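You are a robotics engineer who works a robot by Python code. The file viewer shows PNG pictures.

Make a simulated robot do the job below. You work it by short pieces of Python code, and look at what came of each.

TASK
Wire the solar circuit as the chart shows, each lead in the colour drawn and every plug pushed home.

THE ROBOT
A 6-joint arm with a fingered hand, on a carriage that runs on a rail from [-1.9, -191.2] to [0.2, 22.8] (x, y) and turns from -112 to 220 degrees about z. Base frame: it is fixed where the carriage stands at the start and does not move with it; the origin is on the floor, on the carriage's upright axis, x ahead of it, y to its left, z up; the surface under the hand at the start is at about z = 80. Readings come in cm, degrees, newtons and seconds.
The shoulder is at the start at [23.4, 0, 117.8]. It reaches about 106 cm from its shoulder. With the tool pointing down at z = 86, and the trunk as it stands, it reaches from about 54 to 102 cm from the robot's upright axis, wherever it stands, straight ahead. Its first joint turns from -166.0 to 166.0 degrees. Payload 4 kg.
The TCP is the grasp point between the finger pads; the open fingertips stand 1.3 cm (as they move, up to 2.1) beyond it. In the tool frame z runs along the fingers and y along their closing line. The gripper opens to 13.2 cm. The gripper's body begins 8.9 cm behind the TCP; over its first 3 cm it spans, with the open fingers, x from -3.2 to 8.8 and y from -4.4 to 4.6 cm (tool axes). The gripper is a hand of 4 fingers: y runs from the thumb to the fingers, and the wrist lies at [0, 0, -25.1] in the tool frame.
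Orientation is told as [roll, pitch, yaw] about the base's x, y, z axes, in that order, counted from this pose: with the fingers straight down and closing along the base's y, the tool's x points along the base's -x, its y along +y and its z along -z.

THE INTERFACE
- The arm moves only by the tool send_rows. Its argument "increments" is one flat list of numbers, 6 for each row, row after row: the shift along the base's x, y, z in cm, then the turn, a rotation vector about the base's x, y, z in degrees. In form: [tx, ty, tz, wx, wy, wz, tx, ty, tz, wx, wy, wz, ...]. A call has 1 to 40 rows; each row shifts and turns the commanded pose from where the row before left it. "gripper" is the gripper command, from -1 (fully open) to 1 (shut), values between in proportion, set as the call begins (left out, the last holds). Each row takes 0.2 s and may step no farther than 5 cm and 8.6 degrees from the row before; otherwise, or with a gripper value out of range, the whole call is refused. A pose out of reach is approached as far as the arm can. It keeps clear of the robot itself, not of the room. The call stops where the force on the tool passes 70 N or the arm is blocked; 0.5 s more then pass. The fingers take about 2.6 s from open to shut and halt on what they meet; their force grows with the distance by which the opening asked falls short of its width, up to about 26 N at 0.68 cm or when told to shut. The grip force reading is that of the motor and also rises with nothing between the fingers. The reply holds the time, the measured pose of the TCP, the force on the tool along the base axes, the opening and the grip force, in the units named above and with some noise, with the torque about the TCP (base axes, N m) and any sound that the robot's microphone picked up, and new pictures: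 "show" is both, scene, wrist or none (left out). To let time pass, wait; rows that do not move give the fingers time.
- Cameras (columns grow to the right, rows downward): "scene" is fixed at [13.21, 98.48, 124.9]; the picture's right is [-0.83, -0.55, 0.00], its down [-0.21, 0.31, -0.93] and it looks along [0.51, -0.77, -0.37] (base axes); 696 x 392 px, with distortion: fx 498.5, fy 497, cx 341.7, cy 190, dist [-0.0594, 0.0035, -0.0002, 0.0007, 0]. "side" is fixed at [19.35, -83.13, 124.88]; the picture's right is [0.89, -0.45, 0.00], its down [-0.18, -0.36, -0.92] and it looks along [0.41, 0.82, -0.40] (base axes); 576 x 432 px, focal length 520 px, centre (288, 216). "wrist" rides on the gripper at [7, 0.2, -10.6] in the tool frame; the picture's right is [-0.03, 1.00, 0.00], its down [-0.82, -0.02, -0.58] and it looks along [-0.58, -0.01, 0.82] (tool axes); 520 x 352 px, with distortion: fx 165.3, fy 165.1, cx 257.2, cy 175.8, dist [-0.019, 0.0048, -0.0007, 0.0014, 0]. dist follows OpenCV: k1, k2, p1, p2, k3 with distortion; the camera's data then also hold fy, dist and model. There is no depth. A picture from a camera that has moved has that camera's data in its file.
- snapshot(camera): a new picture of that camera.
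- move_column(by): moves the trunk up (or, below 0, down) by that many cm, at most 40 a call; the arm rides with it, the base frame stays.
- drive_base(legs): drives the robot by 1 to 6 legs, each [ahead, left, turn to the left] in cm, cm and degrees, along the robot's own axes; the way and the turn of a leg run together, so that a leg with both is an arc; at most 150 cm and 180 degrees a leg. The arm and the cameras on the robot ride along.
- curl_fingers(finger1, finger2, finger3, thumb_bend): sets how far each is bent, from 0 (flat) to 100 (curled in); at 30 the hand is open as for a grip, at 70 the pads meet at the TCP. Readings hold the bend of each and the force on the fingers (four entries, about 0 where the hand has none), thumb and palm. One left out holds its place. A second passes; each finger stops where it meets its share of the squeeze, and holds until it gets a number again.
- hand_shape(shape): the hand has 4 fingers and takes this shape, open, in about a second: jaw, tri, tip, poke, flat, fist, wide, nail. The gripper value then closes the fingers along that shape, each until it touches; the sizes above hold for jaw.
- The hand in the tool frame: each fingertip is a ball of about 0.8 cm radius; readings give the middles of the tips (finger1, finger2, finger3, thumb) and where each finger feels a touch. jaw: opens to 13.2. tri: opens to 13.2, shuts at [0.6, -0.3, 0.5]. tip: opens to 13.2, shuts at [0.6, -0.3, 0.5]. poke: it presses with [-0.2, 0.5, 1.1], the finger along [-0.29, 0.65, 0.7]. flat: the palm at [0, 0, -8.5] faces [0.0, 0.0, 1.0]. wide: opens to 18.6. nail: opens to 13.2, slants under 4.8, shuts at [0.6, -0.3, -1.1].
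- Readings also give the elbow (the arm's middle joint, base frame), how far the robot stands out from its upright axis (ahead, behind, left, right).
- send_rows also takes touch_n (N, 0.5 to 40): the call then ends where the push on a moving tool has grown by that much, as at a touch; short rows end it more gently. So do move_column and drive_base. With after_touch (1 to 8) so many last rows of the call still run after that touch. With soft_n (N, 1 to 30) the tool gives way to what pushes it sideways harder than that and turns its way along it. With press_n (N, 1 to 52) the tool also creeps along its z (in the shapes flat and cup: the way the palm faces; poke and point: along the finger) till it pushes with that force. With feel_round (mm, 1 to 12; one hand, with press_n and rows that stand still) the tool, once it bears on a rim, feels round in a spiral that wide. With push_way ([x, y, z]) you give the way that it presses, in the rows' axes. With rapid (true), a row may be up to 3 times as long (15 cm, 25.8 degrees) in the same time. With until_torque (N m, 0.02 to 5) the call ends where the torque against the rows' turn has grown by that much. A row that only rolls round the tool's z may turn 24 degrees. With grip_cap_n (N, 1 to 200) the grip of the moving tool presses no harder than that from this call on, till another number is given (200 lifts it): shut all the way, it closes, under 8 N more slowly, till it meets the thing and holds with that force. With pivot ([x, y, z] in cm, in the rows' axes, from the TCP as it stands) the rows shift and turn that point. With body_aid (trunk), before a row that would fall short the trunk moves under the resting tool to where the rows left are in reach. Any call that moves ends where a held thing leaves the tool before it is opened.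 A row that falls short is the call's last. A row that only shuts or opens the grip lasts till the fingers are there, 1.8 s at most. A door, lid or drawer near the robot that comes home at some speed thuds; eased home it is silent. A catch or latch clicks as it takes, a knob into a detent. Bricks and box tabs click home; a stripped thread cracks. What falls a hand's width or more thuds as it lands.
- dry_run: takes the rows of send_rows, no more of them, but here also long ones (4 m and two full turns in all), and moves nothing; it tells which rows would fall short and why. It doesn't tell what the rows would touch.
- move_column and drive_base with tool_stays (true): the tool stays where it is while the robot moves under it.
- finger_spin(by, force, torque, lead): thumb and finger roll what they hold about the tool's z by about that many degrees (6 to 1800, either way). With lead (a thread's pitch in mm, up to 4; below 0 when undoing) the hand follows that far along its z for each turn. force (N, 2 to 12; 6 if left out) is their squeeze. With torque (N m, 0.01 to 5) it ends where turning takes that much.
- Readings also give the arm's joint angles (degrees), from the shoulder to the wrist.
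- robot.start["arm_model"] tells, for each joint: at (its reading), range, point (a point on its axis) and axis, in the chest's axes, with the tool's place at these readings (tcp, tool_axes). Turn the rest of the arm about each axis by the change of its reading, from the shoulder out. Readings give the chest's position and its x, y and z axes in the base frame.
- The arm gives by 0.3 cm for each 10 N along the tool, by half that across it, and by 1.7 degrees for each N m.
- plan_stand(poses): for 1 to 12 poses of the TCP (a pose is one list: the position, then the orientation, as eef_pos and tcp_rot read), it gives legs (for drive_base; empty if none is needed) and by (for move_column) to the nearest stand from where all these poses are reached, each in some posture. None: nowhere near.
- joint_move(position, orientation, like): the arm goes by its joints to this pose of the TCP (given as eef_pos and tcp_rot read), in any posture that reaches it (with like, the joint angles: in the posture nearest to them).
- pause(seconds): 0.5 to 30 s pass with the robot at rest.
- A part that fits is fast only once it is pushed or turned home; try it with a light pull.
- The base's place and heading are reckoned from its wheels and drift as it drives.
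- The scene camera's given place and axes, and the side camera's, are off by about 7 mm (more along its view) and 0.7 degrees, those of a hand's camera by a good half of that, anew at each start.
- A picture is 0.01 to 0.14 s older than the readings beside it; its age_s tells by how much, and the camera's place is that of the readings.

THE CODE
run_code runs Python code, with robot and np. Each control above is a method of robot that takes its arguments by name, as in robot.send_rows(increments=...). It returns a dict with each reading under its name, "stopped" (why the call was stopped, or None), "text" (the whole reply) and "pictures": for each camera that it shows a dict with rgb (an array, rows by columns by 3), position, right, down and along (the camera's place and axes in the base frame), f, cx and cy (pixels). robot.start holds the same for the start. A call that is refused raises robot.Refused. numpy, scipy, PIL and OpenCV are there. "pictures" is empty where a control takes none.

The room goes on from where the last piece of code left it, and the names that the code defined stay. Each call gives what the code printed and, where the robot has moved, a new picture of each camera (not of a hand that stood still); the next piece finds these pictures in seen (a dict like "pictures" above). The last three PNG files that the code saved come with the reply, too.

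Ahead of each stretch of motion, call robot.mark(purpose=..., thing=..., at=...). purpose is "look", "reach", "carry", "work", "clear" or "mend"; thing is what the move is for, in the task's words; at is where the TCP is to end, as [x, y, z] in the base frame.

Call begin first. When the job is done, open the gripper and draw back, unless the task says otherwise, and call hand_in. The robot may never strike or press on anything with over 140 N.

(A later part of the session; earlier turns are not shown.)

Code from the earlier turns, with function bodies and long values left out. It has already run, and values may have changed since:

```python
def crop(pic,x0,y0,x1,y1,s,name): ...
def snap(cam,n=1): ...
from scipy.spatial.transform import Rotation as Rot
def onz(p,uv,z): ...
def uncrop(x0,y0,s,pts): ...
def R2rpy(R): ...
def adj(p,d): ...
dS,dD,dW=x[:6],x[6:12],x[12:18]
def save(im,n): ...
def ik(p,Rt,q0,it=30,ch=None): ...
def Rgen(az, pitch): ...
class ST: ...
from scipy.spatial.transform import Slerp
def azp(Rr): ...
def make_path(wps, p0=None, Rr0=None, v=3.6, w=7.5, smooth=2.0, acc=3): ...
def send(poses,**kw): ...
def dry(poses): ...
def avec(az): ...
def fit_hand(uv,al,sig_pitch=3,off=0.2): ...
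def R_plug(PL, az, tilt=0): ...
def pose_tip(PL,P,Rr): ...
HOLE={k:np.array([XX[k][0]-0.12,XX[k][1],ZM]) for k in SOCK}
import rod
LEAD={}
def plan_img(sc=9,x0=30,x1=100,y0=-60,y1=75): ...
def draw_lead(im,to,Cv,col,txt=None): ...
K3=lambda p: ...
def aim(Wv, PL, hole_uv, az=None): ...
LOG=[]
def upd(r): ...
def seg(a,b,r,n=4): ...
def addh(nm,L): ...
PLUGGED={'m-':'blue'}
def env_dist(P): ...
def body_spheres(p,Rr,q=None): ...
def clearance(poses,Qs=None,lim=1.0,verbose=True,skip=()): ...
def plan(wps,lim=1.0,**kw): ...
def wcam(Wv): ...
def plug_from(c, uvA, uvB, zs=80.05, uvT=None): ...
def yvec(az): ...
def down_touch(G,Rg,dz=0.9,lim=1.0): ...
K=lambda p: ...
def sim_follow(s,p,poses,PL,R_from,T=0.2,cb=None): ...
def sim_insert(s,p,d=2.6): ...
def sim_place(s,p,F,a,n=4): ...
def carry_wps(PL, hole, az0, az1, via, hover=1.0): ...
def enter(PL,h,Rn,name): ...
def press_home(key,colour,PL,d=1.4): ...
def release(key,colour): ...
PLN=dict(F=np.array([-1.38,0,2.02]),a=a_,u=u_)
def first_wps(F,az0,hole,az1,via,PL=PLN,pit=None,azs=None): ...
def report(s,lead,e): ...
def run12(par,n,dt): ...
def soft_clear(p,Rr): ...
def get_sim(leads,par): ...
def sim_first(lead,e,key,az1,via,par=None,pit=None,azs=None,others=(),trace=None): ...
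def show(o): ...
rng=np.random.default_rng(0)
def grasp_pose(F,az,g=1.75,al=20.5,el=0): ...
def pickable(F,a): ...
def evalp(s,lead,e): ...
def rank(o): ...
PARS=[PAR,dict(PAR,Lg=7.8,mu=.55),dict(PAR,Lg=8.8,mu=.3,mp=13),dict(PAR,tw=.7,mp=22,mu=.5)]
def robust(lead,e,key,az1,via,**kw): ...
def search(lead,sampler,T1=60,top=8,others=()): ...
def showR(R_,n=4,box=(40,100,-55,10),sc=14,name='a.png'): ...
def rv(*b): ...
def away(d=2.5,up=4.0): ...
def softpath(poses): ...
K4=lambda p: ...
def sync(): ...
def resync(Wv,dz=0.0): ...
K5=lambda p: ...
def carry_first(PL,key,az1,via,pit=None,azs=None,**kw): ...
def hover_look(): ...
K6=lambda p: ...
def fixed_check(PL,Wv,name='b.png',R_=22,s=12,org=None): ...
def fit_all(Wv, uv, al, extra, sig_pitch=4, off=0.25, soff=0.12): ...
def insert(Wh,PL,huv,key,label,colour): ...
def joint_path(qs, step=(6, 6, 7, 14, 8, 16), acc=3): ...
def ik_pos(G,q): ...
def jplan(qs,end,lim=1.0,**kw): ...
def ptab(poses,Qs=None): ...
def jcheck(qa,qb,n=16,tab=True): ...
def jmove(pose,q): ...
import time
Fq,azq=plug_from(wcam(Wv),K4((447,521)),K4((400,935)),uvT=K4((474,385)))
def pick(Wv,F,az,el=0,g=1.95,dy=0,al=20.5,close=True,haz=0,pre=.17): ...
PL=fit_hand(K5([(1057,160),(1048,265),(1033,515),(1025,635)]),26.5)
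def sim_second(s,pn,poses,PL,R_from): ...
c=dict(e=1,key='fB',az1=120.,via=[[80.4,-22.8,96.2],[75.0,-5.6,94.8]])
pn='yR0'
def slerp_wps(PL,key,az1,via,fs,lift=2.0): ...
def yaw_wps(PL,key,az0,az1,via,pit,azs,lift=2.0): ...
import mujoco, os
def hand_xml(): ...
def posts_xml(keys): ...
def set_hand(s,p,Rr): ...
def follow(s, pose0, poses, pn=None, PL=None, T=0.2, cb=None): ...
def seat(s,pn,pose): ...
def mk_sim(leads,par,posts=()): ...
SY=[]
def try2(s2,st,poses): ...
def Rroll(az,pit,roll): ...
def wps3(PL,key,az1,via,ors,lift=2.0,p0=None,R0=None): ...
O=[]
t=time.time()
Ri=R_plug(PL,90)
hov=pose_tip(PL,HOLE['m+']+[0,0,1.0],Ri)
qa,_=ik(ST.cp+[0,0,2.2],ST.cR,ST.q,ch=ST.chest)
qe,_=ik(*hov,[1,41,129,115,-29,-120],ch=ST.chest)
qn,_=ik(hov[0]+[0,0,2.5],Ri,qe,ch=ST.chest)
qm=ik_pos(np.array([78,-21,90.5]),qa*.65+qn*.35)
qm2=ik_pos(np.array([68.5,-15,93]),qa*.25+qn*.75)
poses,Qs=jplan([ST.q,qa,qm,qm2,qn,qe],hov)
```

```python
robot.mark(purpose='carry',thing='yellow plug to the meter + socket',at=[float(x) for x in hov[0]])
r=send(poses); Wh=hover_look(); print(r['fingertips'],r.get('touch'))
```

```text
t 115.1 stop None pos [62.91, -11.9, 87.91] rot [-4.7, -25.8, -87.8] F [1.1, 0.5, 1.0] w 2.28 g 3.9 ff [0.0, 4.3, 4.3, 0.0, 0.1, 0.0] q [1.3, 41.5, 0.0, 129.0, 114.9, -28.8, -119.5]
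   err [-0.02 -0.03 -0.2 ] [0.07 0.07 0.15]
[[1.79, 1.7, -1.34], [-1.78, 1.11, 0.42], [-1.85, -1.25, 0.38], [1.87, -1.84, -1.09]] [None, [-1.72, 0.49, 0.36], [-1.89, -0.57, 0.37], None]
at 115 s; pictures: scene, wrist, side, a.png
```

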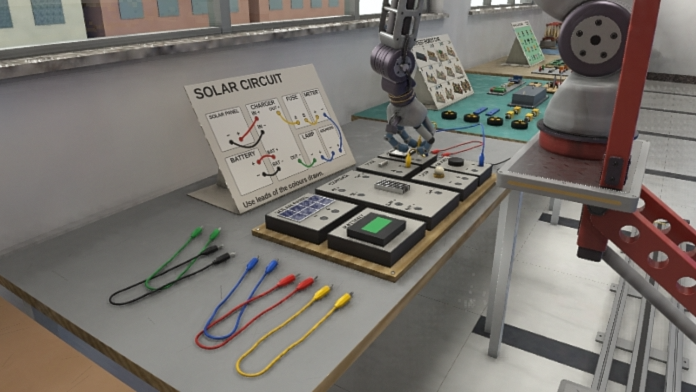

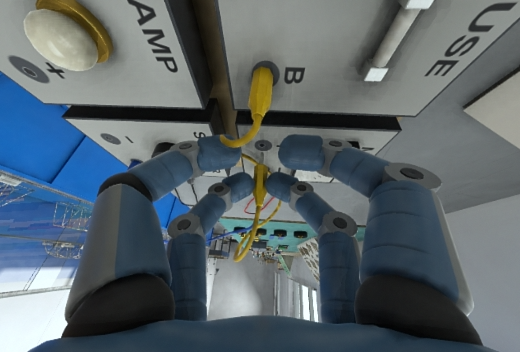

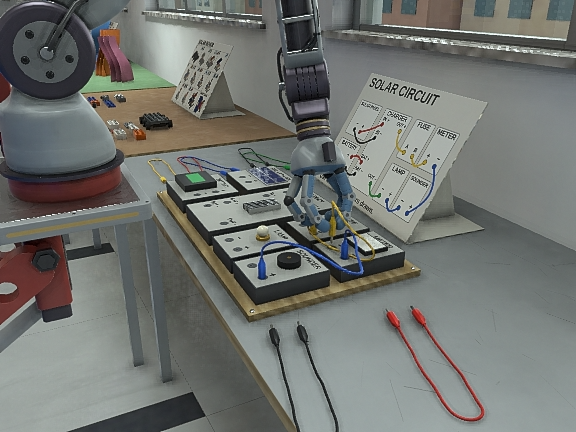

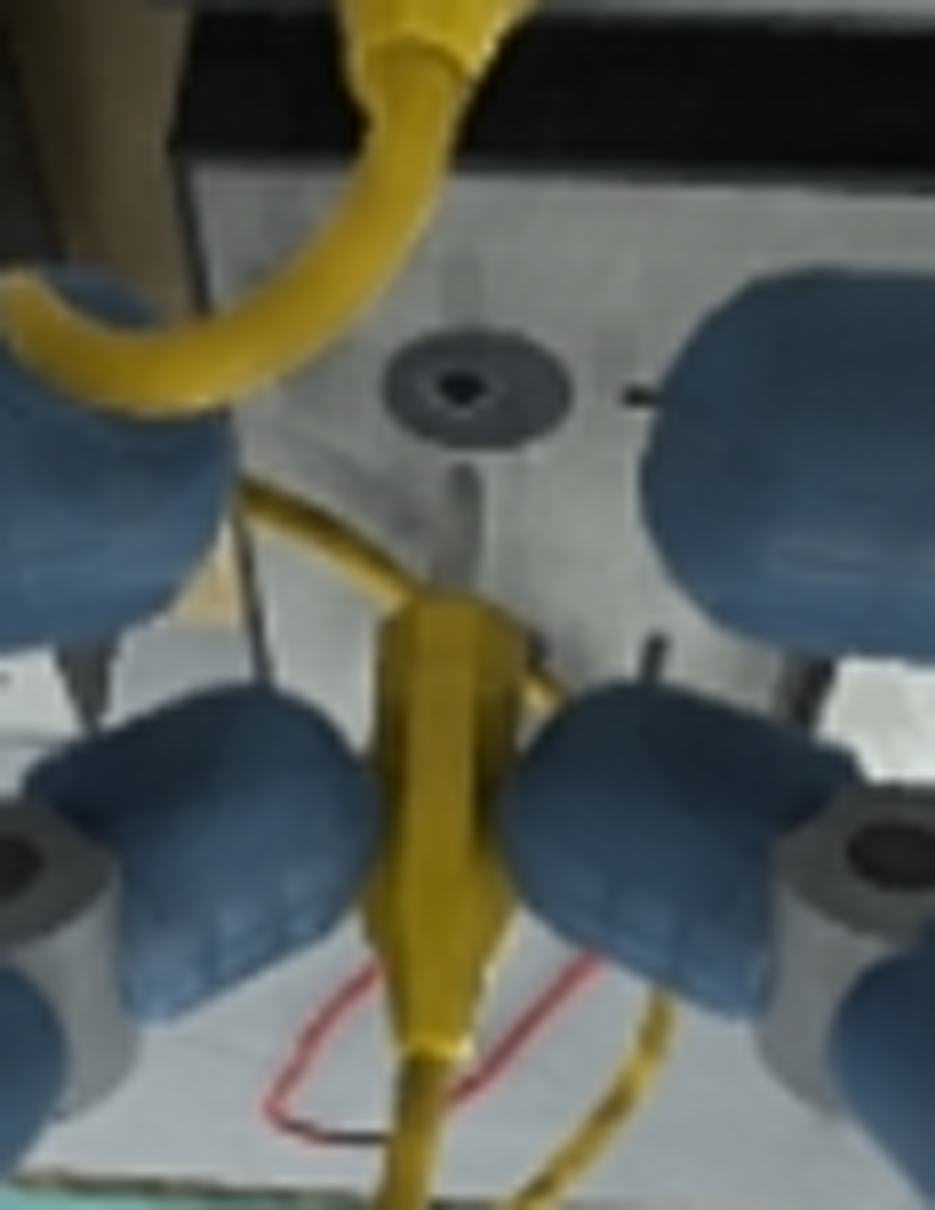

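```python
PL=fit_hand(K3([(463,463),(448,595),(np.nan,np.nan),(430,1055)]),26)
fixed_check(PL,Wh); crop(ST.D,270,160,400,290,8,'d.png')
h,Rn=aim(Wh,PL,K3((460,387)))
```

```text
F [-1.15 -0.04  2.05] pitch 27.4 yaw 3.5 g 1.75 tip [-0.42  0.06  3.46] res [-0.92 -0.52  1.02  0.96 -0.34 -0.61 -0.33  0.47]
hole [ 62.73 -13.88  84.3 ] tip [ 62.77 -13.76  85.18] d [-0.05 -0.12 -0.88] axis [-0.01  0.03 -1.  ] zoff -0.17
at 115 s; pictures: b.png, d.png
```

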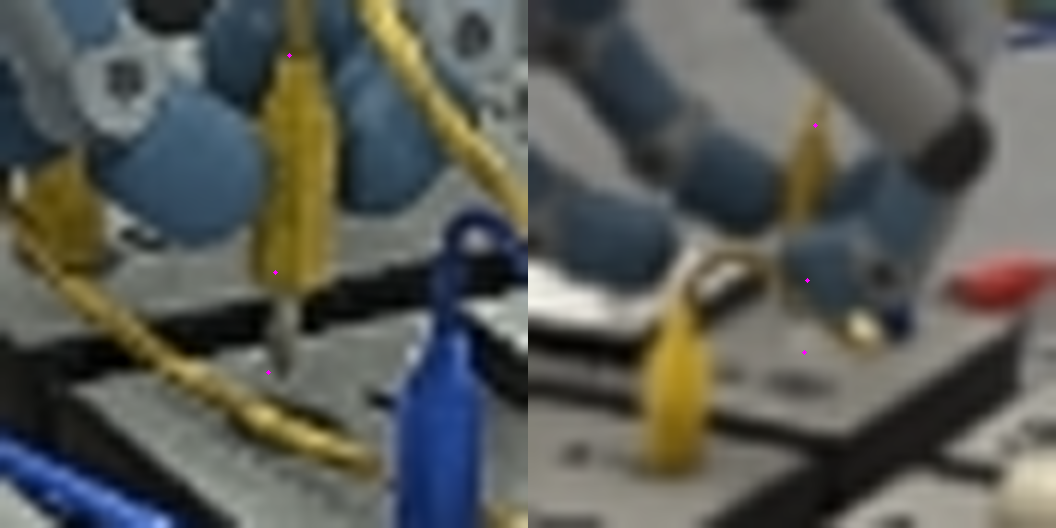

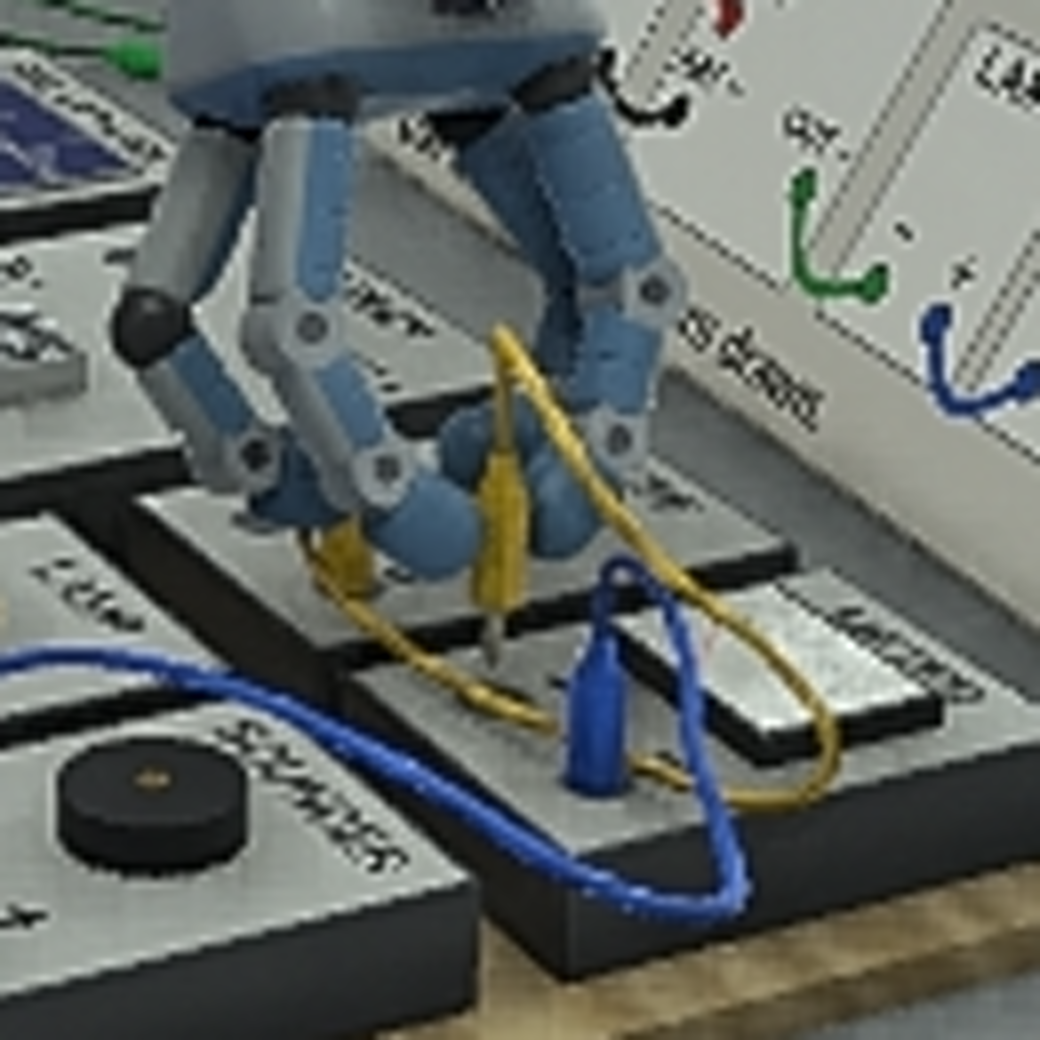

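```python
ok=insert(Wh,PL,K3((460,387)),'m+','meter +','yellow'); print(ok)
```

```text
hole [ 62.73 -13.88  84.3 ] tip [ 62.77 -13.76  85.18] d [-0.05 -0.12 -0.88] axis [-0.01  0.03 -1.  ] zoff -0.17
t 116.7 stop None pos [63.08, -11.88, 86.7] rot [-3.6, -27.2, -88.3] F [0.2, 0.7, 2.6] w 2.28 g 4.7 ff [0.0, 4.4, 4.7, 0.0, 0.1, 0.0] q [0.5, 43.6, 0.0, 129.1, 109.1, -29.0, -112.1]
   err [0.24 0.04 0.07] [ 0.18 -0.2   0.14]
depth 0.49
t 117.8 stop None pos [62.95, -11.9, 86.01] rot [-3.6, -27.3, -88.2] F [1.5, -0.1, 4.6] w 2.25 g 5.6 ff [0.0, 5.2, 5.1, 0.0, 0.1, 0.0] q [0.4, 44.6, 0.0, 129.0, 107.6, -28.8, -110.4]
   err [0.11 0.02 0.13] [ 0.08 -0.2   0.24]
   mean [0.75, 0.48, 4.54] tip [ 62.85 -13.86  83.13] [None, [-1.83, 0.47, 0.37], [-1.92, -0.59, 0.31], None] [[-1.78, 1.11, 0.42], [-1.85, -1.25, 0.38]] [] []
depth 1.17 [0.0, 5.2, 5.1, 0.0, 0.1, 0.0]
curl 64.5 bend [70.0, 64.0, 64.0, 53.0] ff [0.0, 0.1, 0.1, 0.0, 0.1, 0.0] F [0.47, 0.18, 1.69] [[1.79, 1.7, -1.34], [-1.8, 1.8, 0.49], [-1.8, -1.87, 0.47], [1.87, -1.84, -1.09]] None None
t 120.2 stop None pos [62.82, -12.17, 87.61] rot [-0.1, -22.2, -89.9] F [0.5, 1.1, -0.3] w 2.28 g 0.0 ff [0.1, 0.0, 0.1, 0.0, 0.0, 0.0] q [3.8, 40.1, 0.0, 132.0, 105.2, -23.0, -110.6]
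   err [ 0.09 -0.12 -0.13] [-0.2   0.09  0.16]
curl 71 bend [70.0, 69.0, 69.0, 95.0] ff [0.0, 7.6, 7.3, 0.1, 0.0, 0.1] F [0.15, -0.1, 0.94] [[1.79, 1.7, -1.34], [-1.87, 0.88, 0.62], [-1.85, -1.01, 0.63], [1.87, -2.0, -1.12]] [None, [-1.64, 0.34, 0.79], [-1.8, -0.45, 0.66], None] None
   HEARD snap
t 122.7 stop None pos [62.82, -12.11, 86.92] rot [0.2, -22.5, -89.9] F [0.1, -2.6, 14.3] w 2.3 g 11.8 ff [0.1, 11.8, 11.8, 0.1, 0.0, 0.0] q [3.5, 41.5, 0.0, 131.8, 102.1, -23.0, -107.1]
   err [ 0.09 -0.06  0.58] [-0.5  -0.19  0.27]
   mean [0.36, -2.27, 14.56] tip [ 62.89 -13.82  83.88] [None, [-1.86, 0.48, 0.57], [-1.82, -0.55, 0.66], None] [[-1.82, 1.02, 0.41], [-1.81, -0.85, 0.53]] ['heard'] []
HEARD ['snap']
True
at 123 s; pictures: scene, wrist, side, a.png
```

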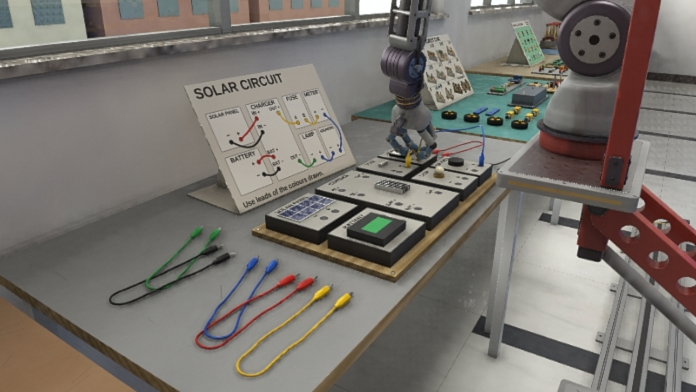

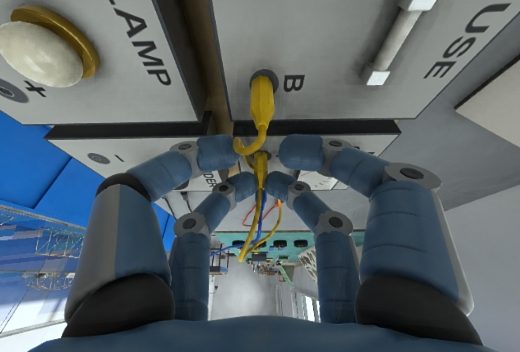

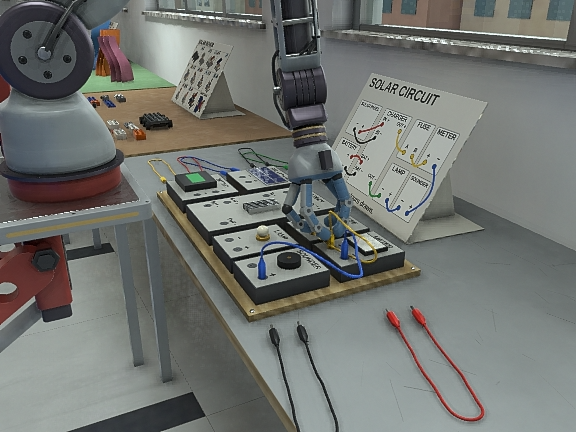

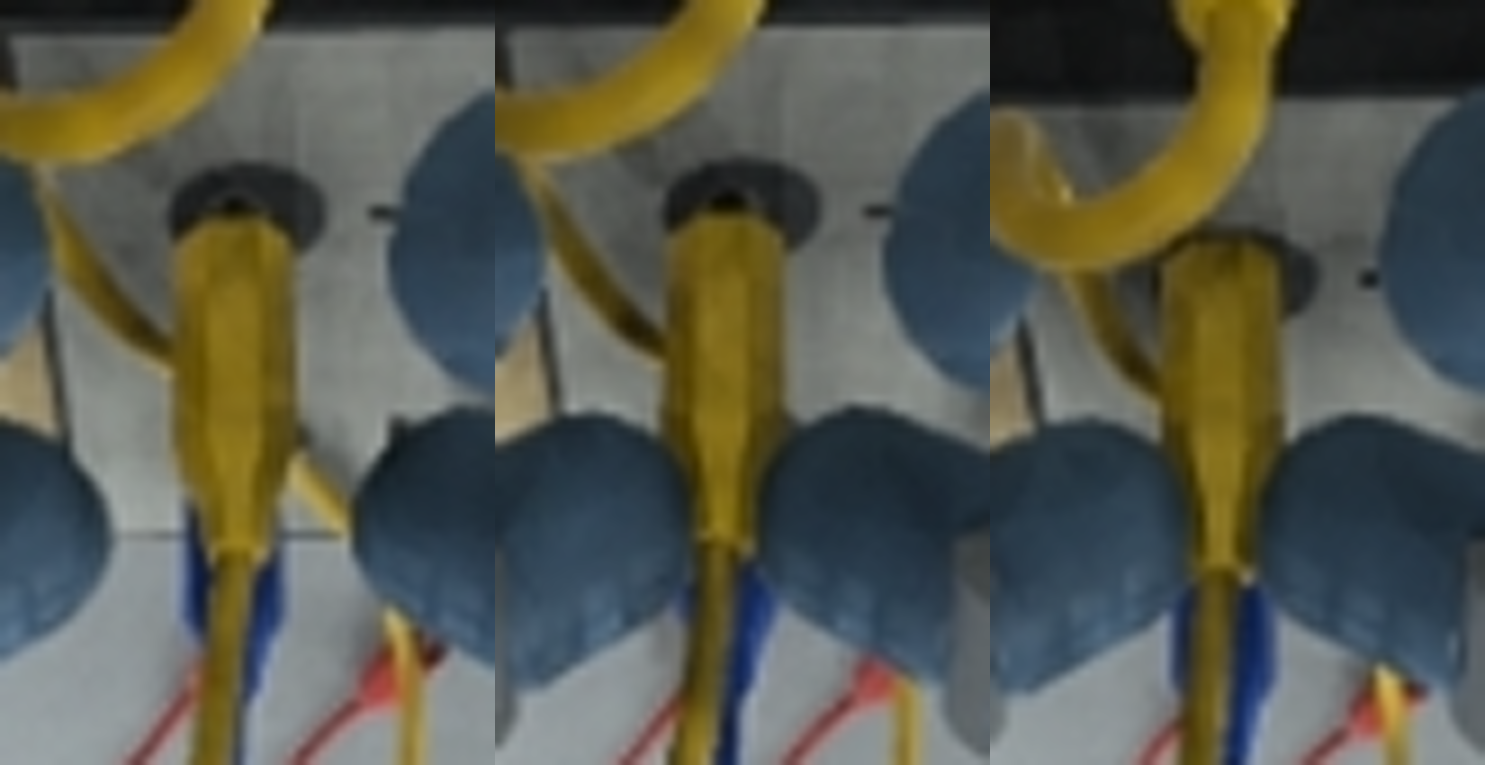

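```python
Wr=release('m+','yellow'); D_=adj(snap('side',3),dD); crop(D_,270,170,400,290,8,'d.png'); S_=adj(snap('scene',4),dS); crop(S_,90,210,370,392,5,'s.png')
```

```text
t 123.6 stop None pos [62.74, -12.03, 87.34] rot [0.1, -21.9, -89.9] F [1.1, -0.2, -0.1] w 2.3 g 2.9 ff [0.0, 3.4, 2.0, 0.1, 0.0, 0.0] q [3.9, 40.4, 0.0, 132.1, 104.2, -22.5, -109.7]
   err [ 0.01  0.02 -0.1 ] [ 0.1  -0.09  0.23]
curl 64 bend [70.0, 64.0, 64.0, 52.0] ff [0.0, 0.0, 0.0, 0.0, 0.0, 0.0] F [0.39, -0.37, -0.02] [[1.79, 1.7, -1.34], [-1.8, 1.76, 0.5], [-1.75, -1.8, 0.5], [1.87, -2.0, -1.12]] None None
at 125 s; pictures: scene, wrist, side, a.png, d.png, s.png
```

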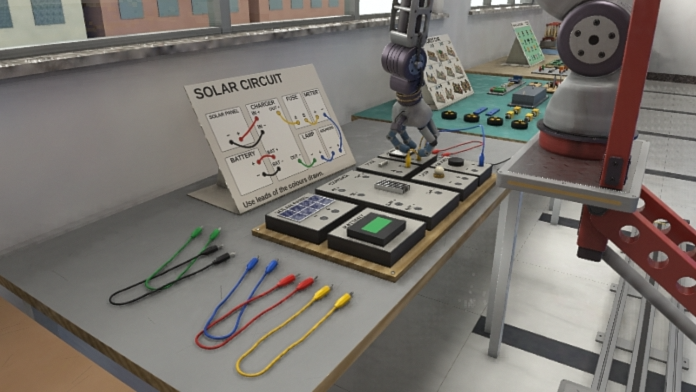

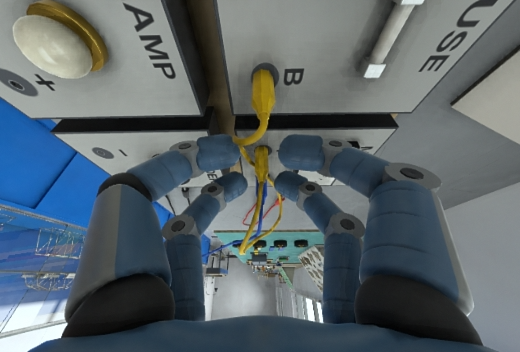

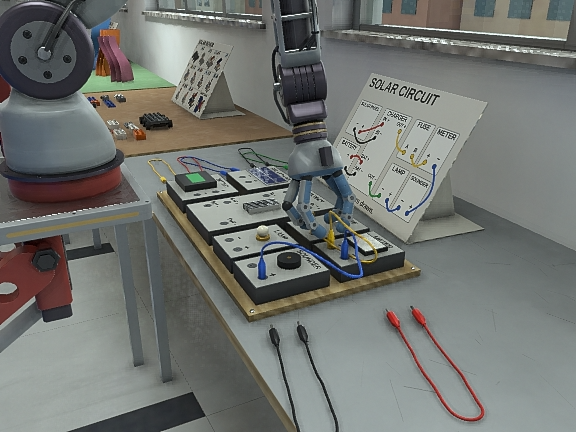

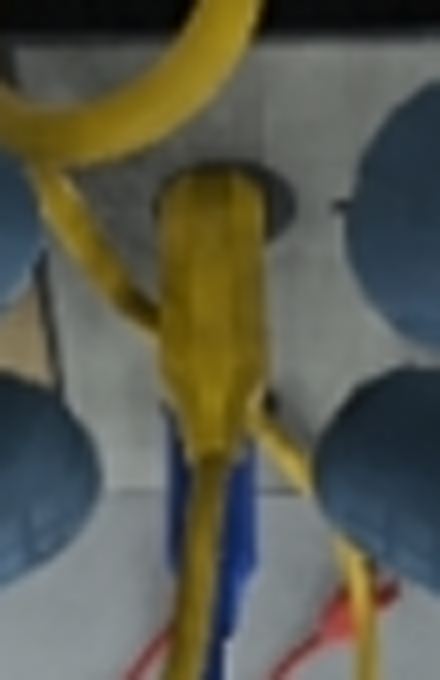

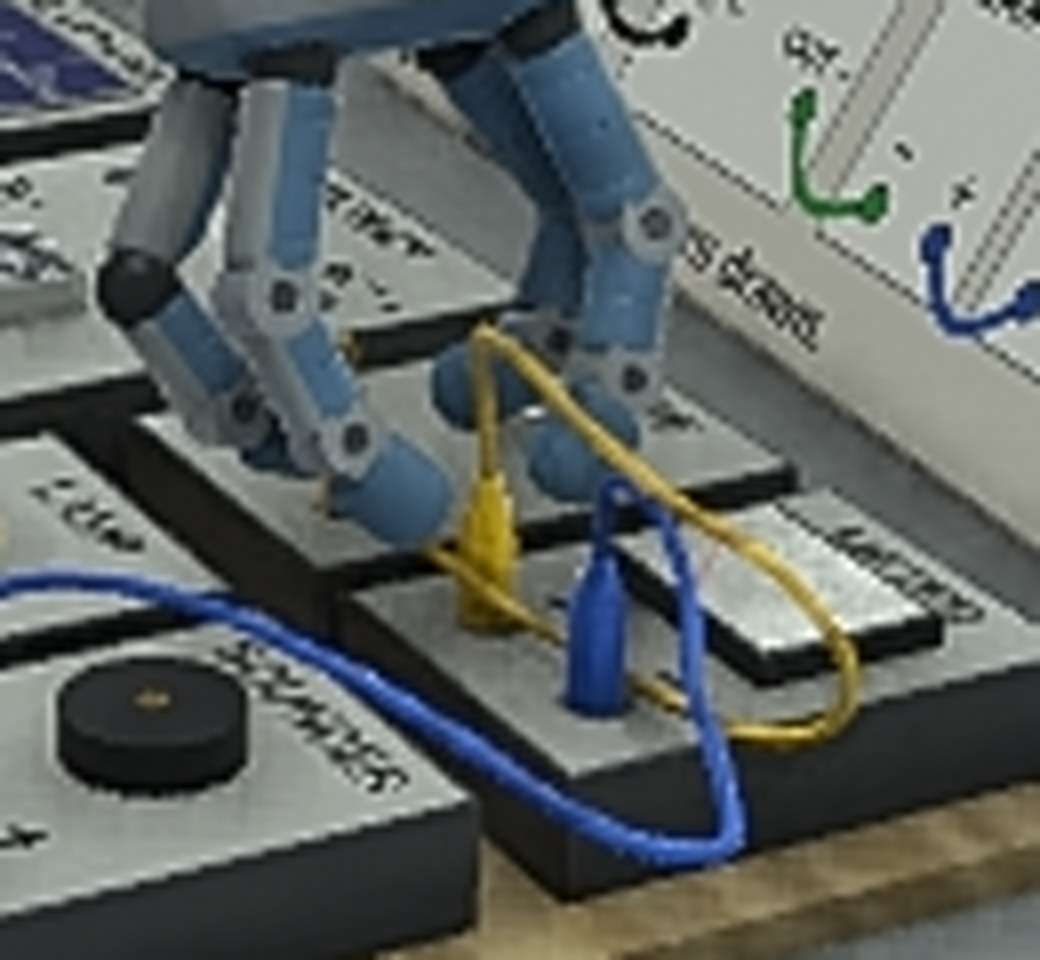

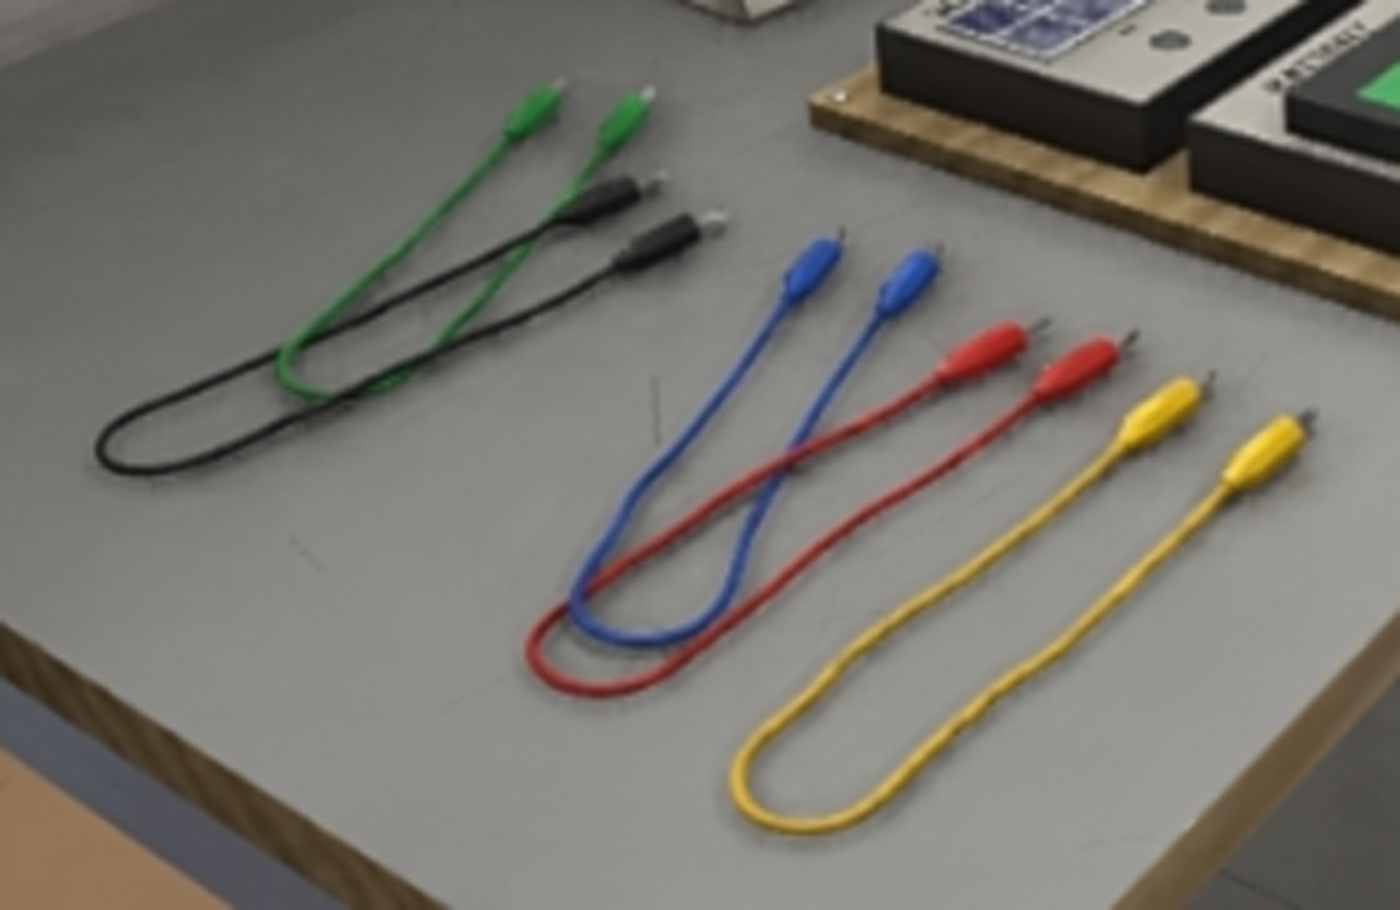

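```python
F5=lambda p: uncrop(90,210,5,p)
PX={'bL':([(783,300),(735,365),(690,425),(640,485),(615,535),(585,575),(576,605),(600,632),(650,641),(700,628),(725,600),(742,545),(765,495),(795,445),(835,380),(880,320)],(843,232),(942,245)),
'rL':([(940,378),(880,415),(795,455),(720,505),(650,552),(590,585),(545,620),(530,652),(548,682),(600,692),(660,673),(715,632),(790,570),(870,508),(960,458),(1035,397)],(1050,320),(1137,332)),
'gL':([(505,138),(455,197),(400,255),(345,300),(300,342),(282,370),(298,392),(340,396),(390,383),(425,360),(460,320),(500,272),(545,222),(600,152)],(566,80),(654,88)),
'kL':([(555,220),(490,258),(410,298),(335,333),(275,355),(200,388),(135,415),(102,445),(112,467),(160,470),(240,445),(330,402),(400,368),(480,332),(550,302),(618,265)],(668,178),(728,216))}
im,to=plan_img(16,38,100,28,72)
for k,(pp,t0,t1) in PX.items():
    z=np.full(len(pp),80.25); z[[0,-1]]=80.6; z[[1,-2]]=80.45
    P2=np.array([onz(S_,F5(p),zz)[0][:2] for p,zz in zip(pp,z)]); T0,T1=[onz(S_,F5(t),80.6)[0][:2] for t in (t0,t1)]
    a0,a1=[np.degrees(np.arctan2(*(T-P)[::-1])) for T,P in ((T0,P2[0]),(T1,P2[-1]))]
    LEAD[k]=(P2,a0,a1); print(k,'L %.1f'%rod.resample(P2,14)[1],'plug0',P2[0].round(1),round(a0),'%.1f'%np.linalg.norm(T0-P2[0]),'plug1',P2[-1].round(1),round(a1),'%.1f'%np.linalg.norm(T1-P2[-1]))
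    draw_lead(im,to,np.r_[[T0],P2,[T1]],{'b':(0,0,255),'r':(255,0,0),'g':(0,150,0),'k':(0,0,0)}[k[0]],k)
save(im,'a.png')
```

```text
bL L 37.3 plug0 [67.1 45.7] -73 4.9 plug1 [63.4 44.9] -74 5.3
rL L 37.9 plug0 [59.4 46.6] -100 4.8 plug1 [56.1 45.8] -95 4.9
gL L 37.2 plug0 [84.6 42.6] -69 5.2 plug1 [80.6 41.4] -66 5.6
kL L 37.9 plug0 [78.  46.1] -104 4.7 plug1 [73.6 47.1] -99 4.7
at 125 s; pictures: a.png
```

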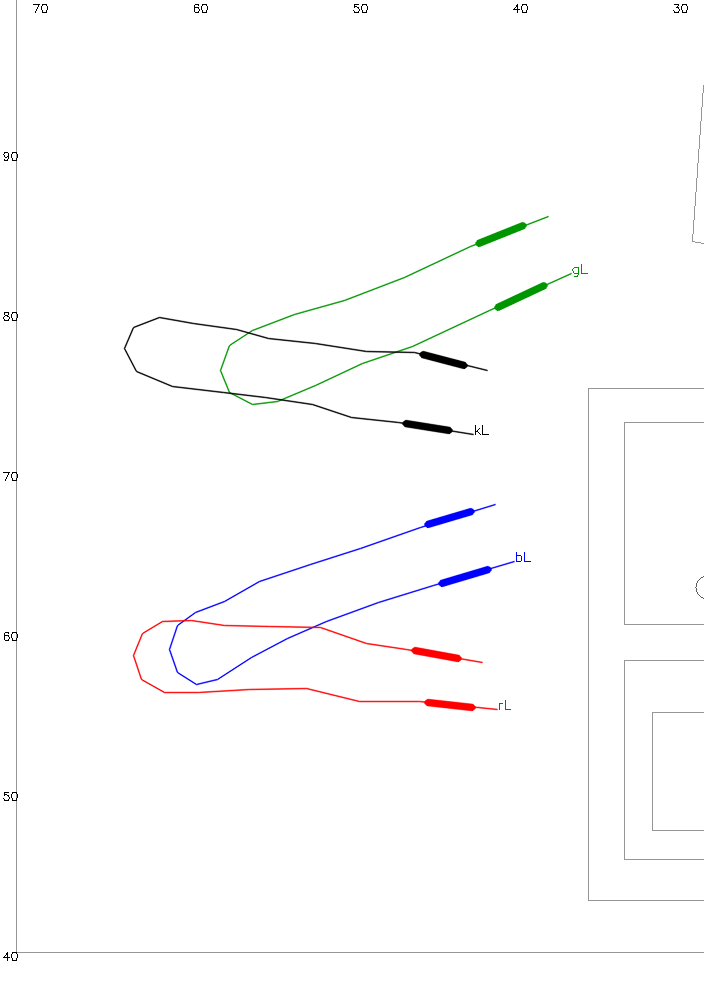

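```python
def lead_geoms(s,l): return [g for g in range(s.m.ngeom) if s.m.body(s.m.geom_bodyid[g]).name.startswith(l)]
def lace(s,overs):
    # overs: (lead, xy) places where that lead lies on top
    m,d=s.m,s.d; mujoco.mj_resetData(m,d); ct=m.geom_contype.copy(); ca=m.geom_conaffinity.copy(); bt=m.body_contype.copy(); ba=m.body_conaffinity.copy()
    m.geom_conaffinity[:]=255; m.body_conaffinity[:]=255
    for i,l in enumerate(s.names):
        for g in lead_geoms(s,l): m.geom_contype[g]=m.geom_conaffinity[g]=2<<i; b=m.geom_bodyid[g]; m.body_contype[b]=m.body_conaffinity[b]=2<<i
    mujoco.mj_forward(m,d); B_=[]
    for l,xy in overs:
        bs=[m.body(f'{l}c{i}').id for i in range(s.n)]; B_.append(min(bs,key=lambda b:np.linalg.norm(d.xipos[b,:2]*100-xy)))
    x0=d.xipos.copy(); under=[]
    for l,xy in overs:
        for l2 in s.names:
            if l2==l: continue
            bs=[m.body(f'{l2}c{i}').id for i in range(s.n)]; b=min(bs,key=lambda b:np.linalg.norm(d.xipos[b,:2]*100-xy))
            if np.linalg.norm(d.xipos[b,:2]*100-xy)<2.5: under.append(b)
    for it in range(250):
        d.xfrc_applied[:]=0
        for b in B_: d.xfrc_applied[b,2]=np.clip(6*(0.8095-d.xipos[b,2]),0,.05)
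        for b in under: d.xfrc_applied[b,2]-=0.02
        if it==150: m.geom_contype[:]=ct; m.geom_conaffinity[:]=ca; m.body_contype[:]=bt; m.body_conaffinity[:]=ba
        mujoco.mj_step(m,d)
    d.xfrc_applied[:]=0; s.wait(.5)
OV={('bL','rL'):[('bL',(61,61)),('rL',(60.5,52.6))],('gL','kL'):[('gL',(79,57)),('kL',(77.9,47.3)),('kL',(75.3,58)),('kL',(74.9,54.8))]}
def zat(s,l,xy):
    C=s.curve(l)[1:-1]; Cd=np.c_[[np.interp(np.linspace(0,14,281),np.arange(15),C[:,k]) for k in range(3)]].T; return Cd[np.argmin(np.linalg.norm(Cd[:,:2]-xy,axis=1))].round(2)
SB=[]
for par in PARS:
    s=mk_sim(['bL','rL'],par,list(PLUGGED)); lace(s,OV[('bL','rL')]); SB.append((s,s.state()))
    print([(zat(s,'bL',xy)[2],zat(s,'rL',xy)[2]) for l,xy in OV[('bL','rL')]],s.plug('bL0'),s.plug('rL0'))
```

```text
[(np.float64(80.51), np.float64(80.18)), (np.float64(80.17), np.float64(80.47))] (array([68.15, 42.4 , 80.6 ]), array([ 0.3 , -0.95,  0.02])) (array([59.02, 43.2 , 80.55]), array([-0.17, -0.99,  0.  ]))
[(np.float64(80.5), np.float64(80.18)), (np.float64(80.17), np.float64(80.47))] (array([68.1 , 42.39, 80.58]), array([ 0.3 , -0.95,  0.01])) (array([58.86, 43.24, 80.55]), array([-0.18, -0.98, -0.  ]))
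[(np.float64(80.51), np.float64(80.18)), (np.float64(80.17), np.float64(80.47))] (array([68.31, 42.55, 80.64]), array([ 0.32, -0.95,  0.04])) (array([59.22, 43.17, 80.54]), array([-0.14, -0.99, -0.  ]))
[(np.float64(80.51), np.float64(80.18)), (np.float64(80.18), np.float64(80.48))] (array([68.13, 42.33, 80.54]), array([ 0.3 , -0.95,  0.  ])) (array([58.9 , 43.22, 80.54]), array([-0.18, -0.98, -0.  ]))
at 125 s; pictures: none, as the robot has not moved
```

```python
print(LOG[-1]['text'])
pz=lambda pose:[float(x) for x in np.r_[pose[0],R2rpy(pose[1])]]
tests=[grasp_pose(np.array([68.1,42.4,80.6]),-73),grasp_pose(np.array([85.8,39.4,80.6]),-69)]+[pose_tip(PLN,HOLE[k],R_plug(PLN,a)) for k,a in (('snd-',90),('lamp+',30),('lamp-',90),('out-',90),('bat-',90),('cbat-',-90))]
print(robot.plan_stand(poses=[pz(t) for t in tests])['text'])
```

```text
time: 124.7
eef_pos: [62.74, -12.02, 87.39]
tcp_rot: [0.1, -21.9, -89.9]
contact_force: [-0.5, -0.1, 0.0]
mean force: [0.39, -0.37, -0.02]
torque: [-0.03, 0.02, 0.0]
width: 2.31
grip_force: 0.0
shape: fingers
bend: [70.0, 64.0, 64.0, 52.0]
finger forces: [0.0, 0.0, 0.0, 0.0, 0.0, 0.0]
fingertips: [[1.79, 1.7, -1.34], [-1.8, 1.76, 0.5], [-1.75, -1.8, 0.5], [1.87, -2.0, -1.12]]
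joint angles: [3.9, 40.3, 0.0, 132.1, 104.3, -22.6, -109.8]
elbow: [53.92, -1.95, 147.6]
trunk travel left (down, up): [-49.3, 13.5]
robot x, y, heading: [-0.08, 0.04, -0.1]
stands out: [69.8, 30.0, 45.9, 214.3]
chest position: [23.29, -0.09, 117.78]
chest axes: [[1.0, 0.0, 0.0], [0.0, 1.0, 0.0], [0.0, 0.0, 1.0]]
legs: [[0.15, 15.37, 0.0], [0.0, 0.0, 15.0]]
by: -30.0
at 125 s; pictures: scene, wrist, side
```

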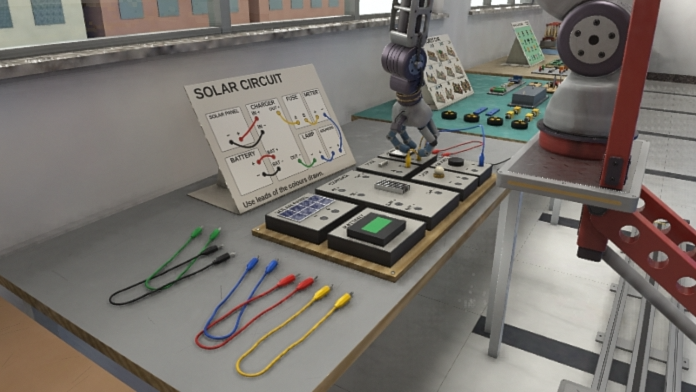

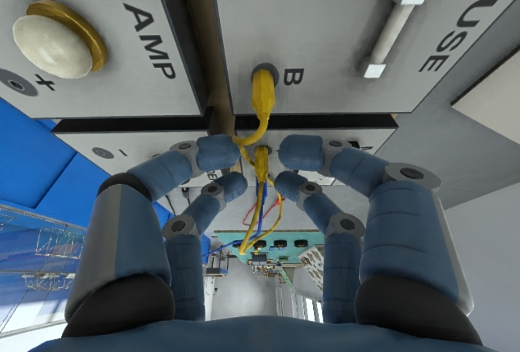

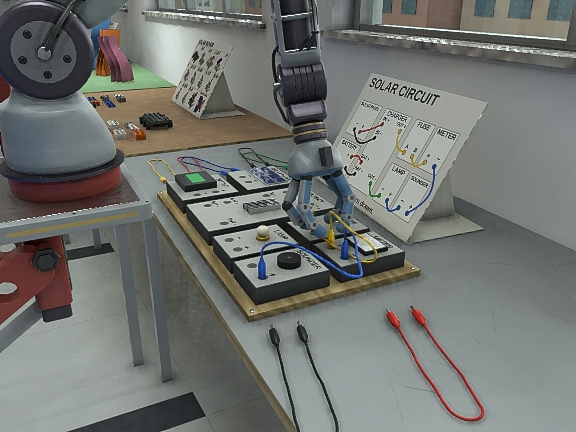

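```python
CH2=np.array([23.5,22.3,131.0])
def az_scan(key,extra=(),rg=range(-180,180,15)):
    sv=dict(PLUGGED); PLUGGED.update({k:'x' for k in extra}); out=[]
    for a in rg:
        pose=pose_tip(PLN,HOLE[key]-[0,0,1.2],R_plug(PLN,a)); w=clearance([pose],lim=2,verbose=False)
        v=min([x[0] for k,x in w.items() if not(k[1].startswith('box') and int(k[1][3:])<8)]+[2]); out.append(f'{a}:{v:.1f}/{np.linalg.norm(pose[0]-25.1*pose[1][:,2]-CH2):.0f}')
    PLUGGED.clear(); PLUGGED.update(sv); print(key,extra,' '.join(out))
az_scan('snd-'); az_scan('lamp+'); az_scan('snd-',['lamp+']); az_scan('lamp+',['snd-'])
def trial1(sst,lead,e,key,az1,via,pit=None,azs=None,cb=None,PLx=None):
    s,st=sst; s.set(st); pn=lead+str(e)
    for l in s.names:
        for ee in '01':
            g=s.m.geom(l+ee+'pin'); g.contype=g.conaffinity=0 if s.d.eq_active[s.m.equality('w'+l+ee).id] else 1
    F,a=s.plug(pn); az0=np.degrees(np.arctan2(a[1],a[0]))
    (p0,R0_),wps=first_wps(F,az0,HOLE[key],az1,via,pit=pit,azs=azs); poses=make_path(wps,p0,R0_)
    s.hold(pn); follow(s,(p0+[0,0,.5],R0_),[(p0+[0,0,.5],R0_)][:0]+poses,pn,cb=cb); s.wait(.5); seat(s,pn,poses[-1])
    PLUGGED[key]='x'; o=evalp(s,lead,e); del PLUGGED[key]
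    o['oth']={l:[(s.plug(l+ee)[0].round(1),*[np.round(x) for x in pickable(*s.plug(l+ee))[:2]],pickable(*s.plug(l+ee))[2]) for ee in '01'] for l in s.names if l!=lead}
    o['Co']={l:s.curve(l) for l in s.names if l!=lead}
    return o,poses
t=time.time()
for c in (dict(e=0,key='lamp+',az1=0,via=[[66,30,90],[55,5,97]]),dict(e=1,key='lamp+',az1=0,via=[[62,30,90],[55,5,97]]),dict(e=0,key='snd-',az1=90,via=[[66,35,100],[58,10,118]]),dict(e=0,key='lamp+',az1=0,via=[[66,40,110],[60,18,122]])):
    o,poses=trial1(SB[2],'bL',**c); print(c,len(poses),'\n  ',show(o),'\n  ',o['oth'])
print(time.time()-t)
```

```text
snd- () -180:-0.1/44 -165:-0.3/47 -150:0.2/49 -135:-0.4/51 -120:-1.1/54 -105:-0.7/56 -90:0.3/57 -75:-0.8/58 -60:-1.0/58 -45:-0.3/58 -30:0.1/58 -15:-0.3/56 0:-0.1/55 15:0.1/53 30:0.4/50 45:0.9/48 60:1.1/45 75:1.0/43 90:1.2/41 105:1.6/40 120:2.0/39 135:1.8/39 150:1.2/40 165:0.5/42
lamp+ () -180:2.0/39 -165:2.0/41 -150:2.0/44 -135:2.0/46 -120:2.0/49 -105:1.8/50 -90:1.7/52 -75:1.2/53 -60:1.1/54 -45:0.5/54 -30:-0.7/53 -15:-0.8/52 0:-0.2/51 15:0.5/49 30:-0.2/47 45:-0.8/45 60:-0.7/42 75:-0.5/40 90:0.9/38 105:1.3/36 120:1.7/35 135:2.0/35 150:2.0/36 165:2.0/37
snd- ['lamp+'] -180:-0.1/44 -165:-0.3/47 -150:0.2/49 -135:-0.4/51 -120:-1.1/54 -105:-0.7/56 -90:0.3/57 -75:-0.8/58 -60:-1.0/58 -45:-0.3/58 -30:0.1/58 -15:-0.3/56 0:-0.1/55 15:0.1/53 30:0.3/50 45:-1.1/48 60:-0.2/45 75:0.5/43 90:1.2/41 105:0.5/40 120:-0.3/39 135:-1.0/39 150:0.5/40 165:0.5/42
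lamp+ ['snd-'] -180:1.7/39 -165:1.6/41 -150:0.3/44 -135:-1.1/46 -120:-0.2/49 -105:0.5/50 -90:1.3/52 -75:0.5/53 -60:-0.3/54 -45:-1.0/54 -30:-0.7/53 -15:-0.8/52 0:-0.2/51 15:0.5/49 30:-0.2/47 45:-0.8/45 60:-0.7/42 75:-0.5/40 90:0.9/38 105:1.3/36 120:1.7/35 135:2.0/35 150:2.0/36 165:2.0/37
{'e': 0, 'key': 'lamp+', 'az1': 0, 'via': [[66, 30, 90], [55, 5, 97]]} 22 
   F [50.23 17.71 84.14] az 58 el -21 clr (-0.14, 'box3') soft 19.7 apex [49.1  -1.5  84.49] 
   {'rL': [(array([58.7, 36.2, 81.2]), np.float64(-103.0), np.float64(10.0), (1.45, 'box0')), (array([53.4, 36.7, 80.6]), np.float64(-109.0), np.float64(2.0), (1.68, 'box0'))]}
{'e': 1, 'key': 'lamp+', 'az1': 0, 'via': [[62, 30, 90], [55, 5, 97]]} 21 
   F [59.86 19.27 82.42] az 42 el -25 clr (-0.95, 'box2') soft 23.4 apex [42.91  6.88 86.24] 
   {'rL': [(array([41.8, 38.2, 80.6]), np.float64(168.0), np.float64(-0.0), (-1.02, 'box2')), (array([41.4, 39.4, 80.7]), np.float64(176.0), np.float64(3.0), (-0.04, 'box0'))]}
{'e': 0, 'key': 'snd-', 'az1': 90, 'via': [[66, 35, 100], [58, 10, 118]]} 32 
   F [51.3   0.86 82.21] az 150 el -38 clr (-0.95, 'box3') soft 13.1 apex [ 63.33 -14.    88.67] 
   {'rL': [(array([59.9, 33.9, 82. ]), np.float64(-113.0), np.float64(12.0), (0.87, 'box1')), (array([52. , 36.5, 80.6]), np.float64(-128.0), np.float64(2.0), (0.47, 'box0'))]}
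{'e': 0, 'key': 'lamp+', 'az1': 0, 'via': [[66, 40, 110], [60, 18, 122]]} 31 
   F [45.44  0.14 81.66] az 90 el -0 clr (-1.0, 'box6') soft -1.1 apex [ 44.38 -20.72  83.47] 
   {'rL': [(array([61.2, 41.9, 80.6]), np.float64(-93.0), np.float64(2.0), (7.52, 'box0')), (array([56. , 41. , 80.6]), np.float64(-96.0), np.float64(2.0), (6.54, 'box0'))]}
23.004044771194458
at 125 s; pictures: none, as the robot has not moved
```

```python
def reset(sst):
    s,st=sst; s.set(st)
    for l in s.names:
        for ee in '01':
            g=s.m.geom(l+ee+'pin'); g.contype=g.conaffinity=0 if s.d.eq_active[s.m.equality('w'+l+ee).id] else 1
    return s
def stage1(sst,lead,e,via,ors,cb=None,oth=None):
    s=reset(sst); pn=lead+str(e); F,a=s.plug(pn); az0=np.degrees(np.arctan2(a[1],a[0])); p0,R0_=grasp_pose(F,az0)
    wps=[(p0+[0,0,2],R0_)]+[pose_tip(PLN,v,Rgen(*o)) for v,o in zip(via,ors)]; poses=make_path(wps,p0,R0_)
    s.hold(pn); follow(s,(p0+[0,0,.3],R0_),poses,pn,cb=cb); return s,poses
def pinfo(s,pn): F,a=s.plug(pn); return f'{pn} {F.round(1)} az {np.degrees(np.arctan2(a[1],a[0])):.0f} el {np.degrees(np.arcsin(a[2])):.0f}'
t=time.time()
for via,ors in (([[67,40,100],[62,36,116],[55,20,112]],[(-60,55),(-30,90),(10,105)]),([[66,46,100],[62,44,118],[55,22,114]],[(-60,55),(-30,90),(10,105)]),([[66,36,98],[62,28,110],[55,14,108]],[(-60,55),(-30,90),(10,105)]),([[70,42,100],[70,40,116],[64,20,112]],[(-60,55),(-30,90),(10,105)])):
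    print(via)
    for k in (2,0):
        tr=[]; s,poses=stage1(SB[k],'bL',0,via,ors,cb=lambda s:tr.append((s.plug('bL0')[0].round(0).tolist(),pinfo(s,'bL1'),s.plug('rL0')[0].round(0).tolist())))
        s.wait(.4); print('  ',len(poses),pinfo(s,'bL1'),'|',pinfo(s,'rL0'),'|',pinfo(s,'rL1'),s.curve('rL')[8].round(0))
print(time.time()-t)
for x in tr[::2]: print(x)
```

```text
[[67, 40, 100], [62, 36, 116], [55, 20, 112]]
   20 bL1 [46.3 14.1 87.3] az -131 el -86 | rL0 [61.9 41.3 80.6] az -91 el 2 | rL1 [55.6 40.7 80.6] az -97 el 2 [59. 62. 80.]
   20 bL1 [48.4 11.5 85.9] az -89 el -78 | rL0 [61.7 40.6 80.6] az -92 el 1 | rL1 [55.  41.  80.6] az -100 el 1 [60. 62. 80.]
[[66, 46, 100], [62, 44, 118], [55, 22, 114]]
   21 bL1 [49.9 19.8 89. ] az 46 el -83 | rL0 [63.  42.9 80.6] az -85 el 2 | rL1 [55.8 41.8 80.6] az -96 el 2 [58. 63. 80.]
   21 bL1 [48.4 19.3 86.9] az 61 el -88 | rL0 [64.3 42.5 80.6] az -80 el 1 | rL1 [55.3 41.7 80.6] az -96 el 1 [59. 63. 80.]
[[66, 36, 98], [62, 28, 110], [55, 14, 108]]
   20 bL1 [49.3 17.2 83.6] az 72 el -71 | rL0 [60.3 34.6 81.9] az -112 el 12 | rL1 [52.3 36.5 80.6] az -125 el 2 [64. 55. 80.]
   20 bL1 [45.3 15.6 82.7] az 110 el -71 | rL0 [59.7 36.8 80.6] az -106 el 1 | rL1 [53.1 37.9 80.6] az -114 el 1 [62. 57. 80.]
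[[70, 42, 100], [70, 40, 116], [64, 20, 112]]
   20 bL1 [58.9 15.5 87.4] az 11 el -85 | rL0 [62.9 42.6 80.6] az -87 el 2 | rL1 [55.9 41.7 80.6] az -96 el 2 [59. 63. 80.]
   20 bL1 [57.7 17.  84.8] az -56 el -87 | rL0 [64.2 42.3 80.6] az -81 el 1 | rL1 [55.3 41.8 80.6] az -98 el 1 [59. 63. 80.]
24.29285168647766
([68.0, 42.0, 81.0], 'bL1 [64.2 41.5 80.6] az -73 el 2', [59.0, 43.0, 81.0])
([68.0, 43.0, 87.0], 'bL1 [64.2 41.5 80.6] az -73 el 1', [59.0, 43.0, 81.0])
([69.0, 43.0, 94.0], 'bL1 [63.7 41.1 80.6] az -73 el 2', [59.0, 43.0, 81.0])
([69.0, 43.0, 100.0], 'bL1 [63.1 40.9 80.5] az -77 el -0', [59.0, 43.0, 81.0])
([69.0, 42.0, 106.0], 'bL1 [63.2 40.8 80.5] az -79 el -17', [63.0, 42.0, 83.0])
([69.0, 42.0, 111.0], 'bL1 [62.6 40.7 81.6] az -61 el -73', [64.0, 42.0, 81.0])
([69.0, 40.0, 116.0], 'bL1 [61.6 46.6 86.4] az 76 el -84', [64.0, 42.0, 81.0])
([67.0, 34.0, 116.0], 'bL1 [59.3 35.9 86.2] az -177 el -89', [64.0, 42.0, 81.0])
([65.0, 27.0, 115.0], 'bL1 [58.1 21.4 87. ] az -83 el -81', [64.0, 42.0, 81.0])
([64.0, 21.0, 114.0], 'bL1 [57.9 21.5 85.7] az 68 el -80', [64.0, 42.0, 81.0])
at 125 s; pictures: none, as the robot has not moved
```

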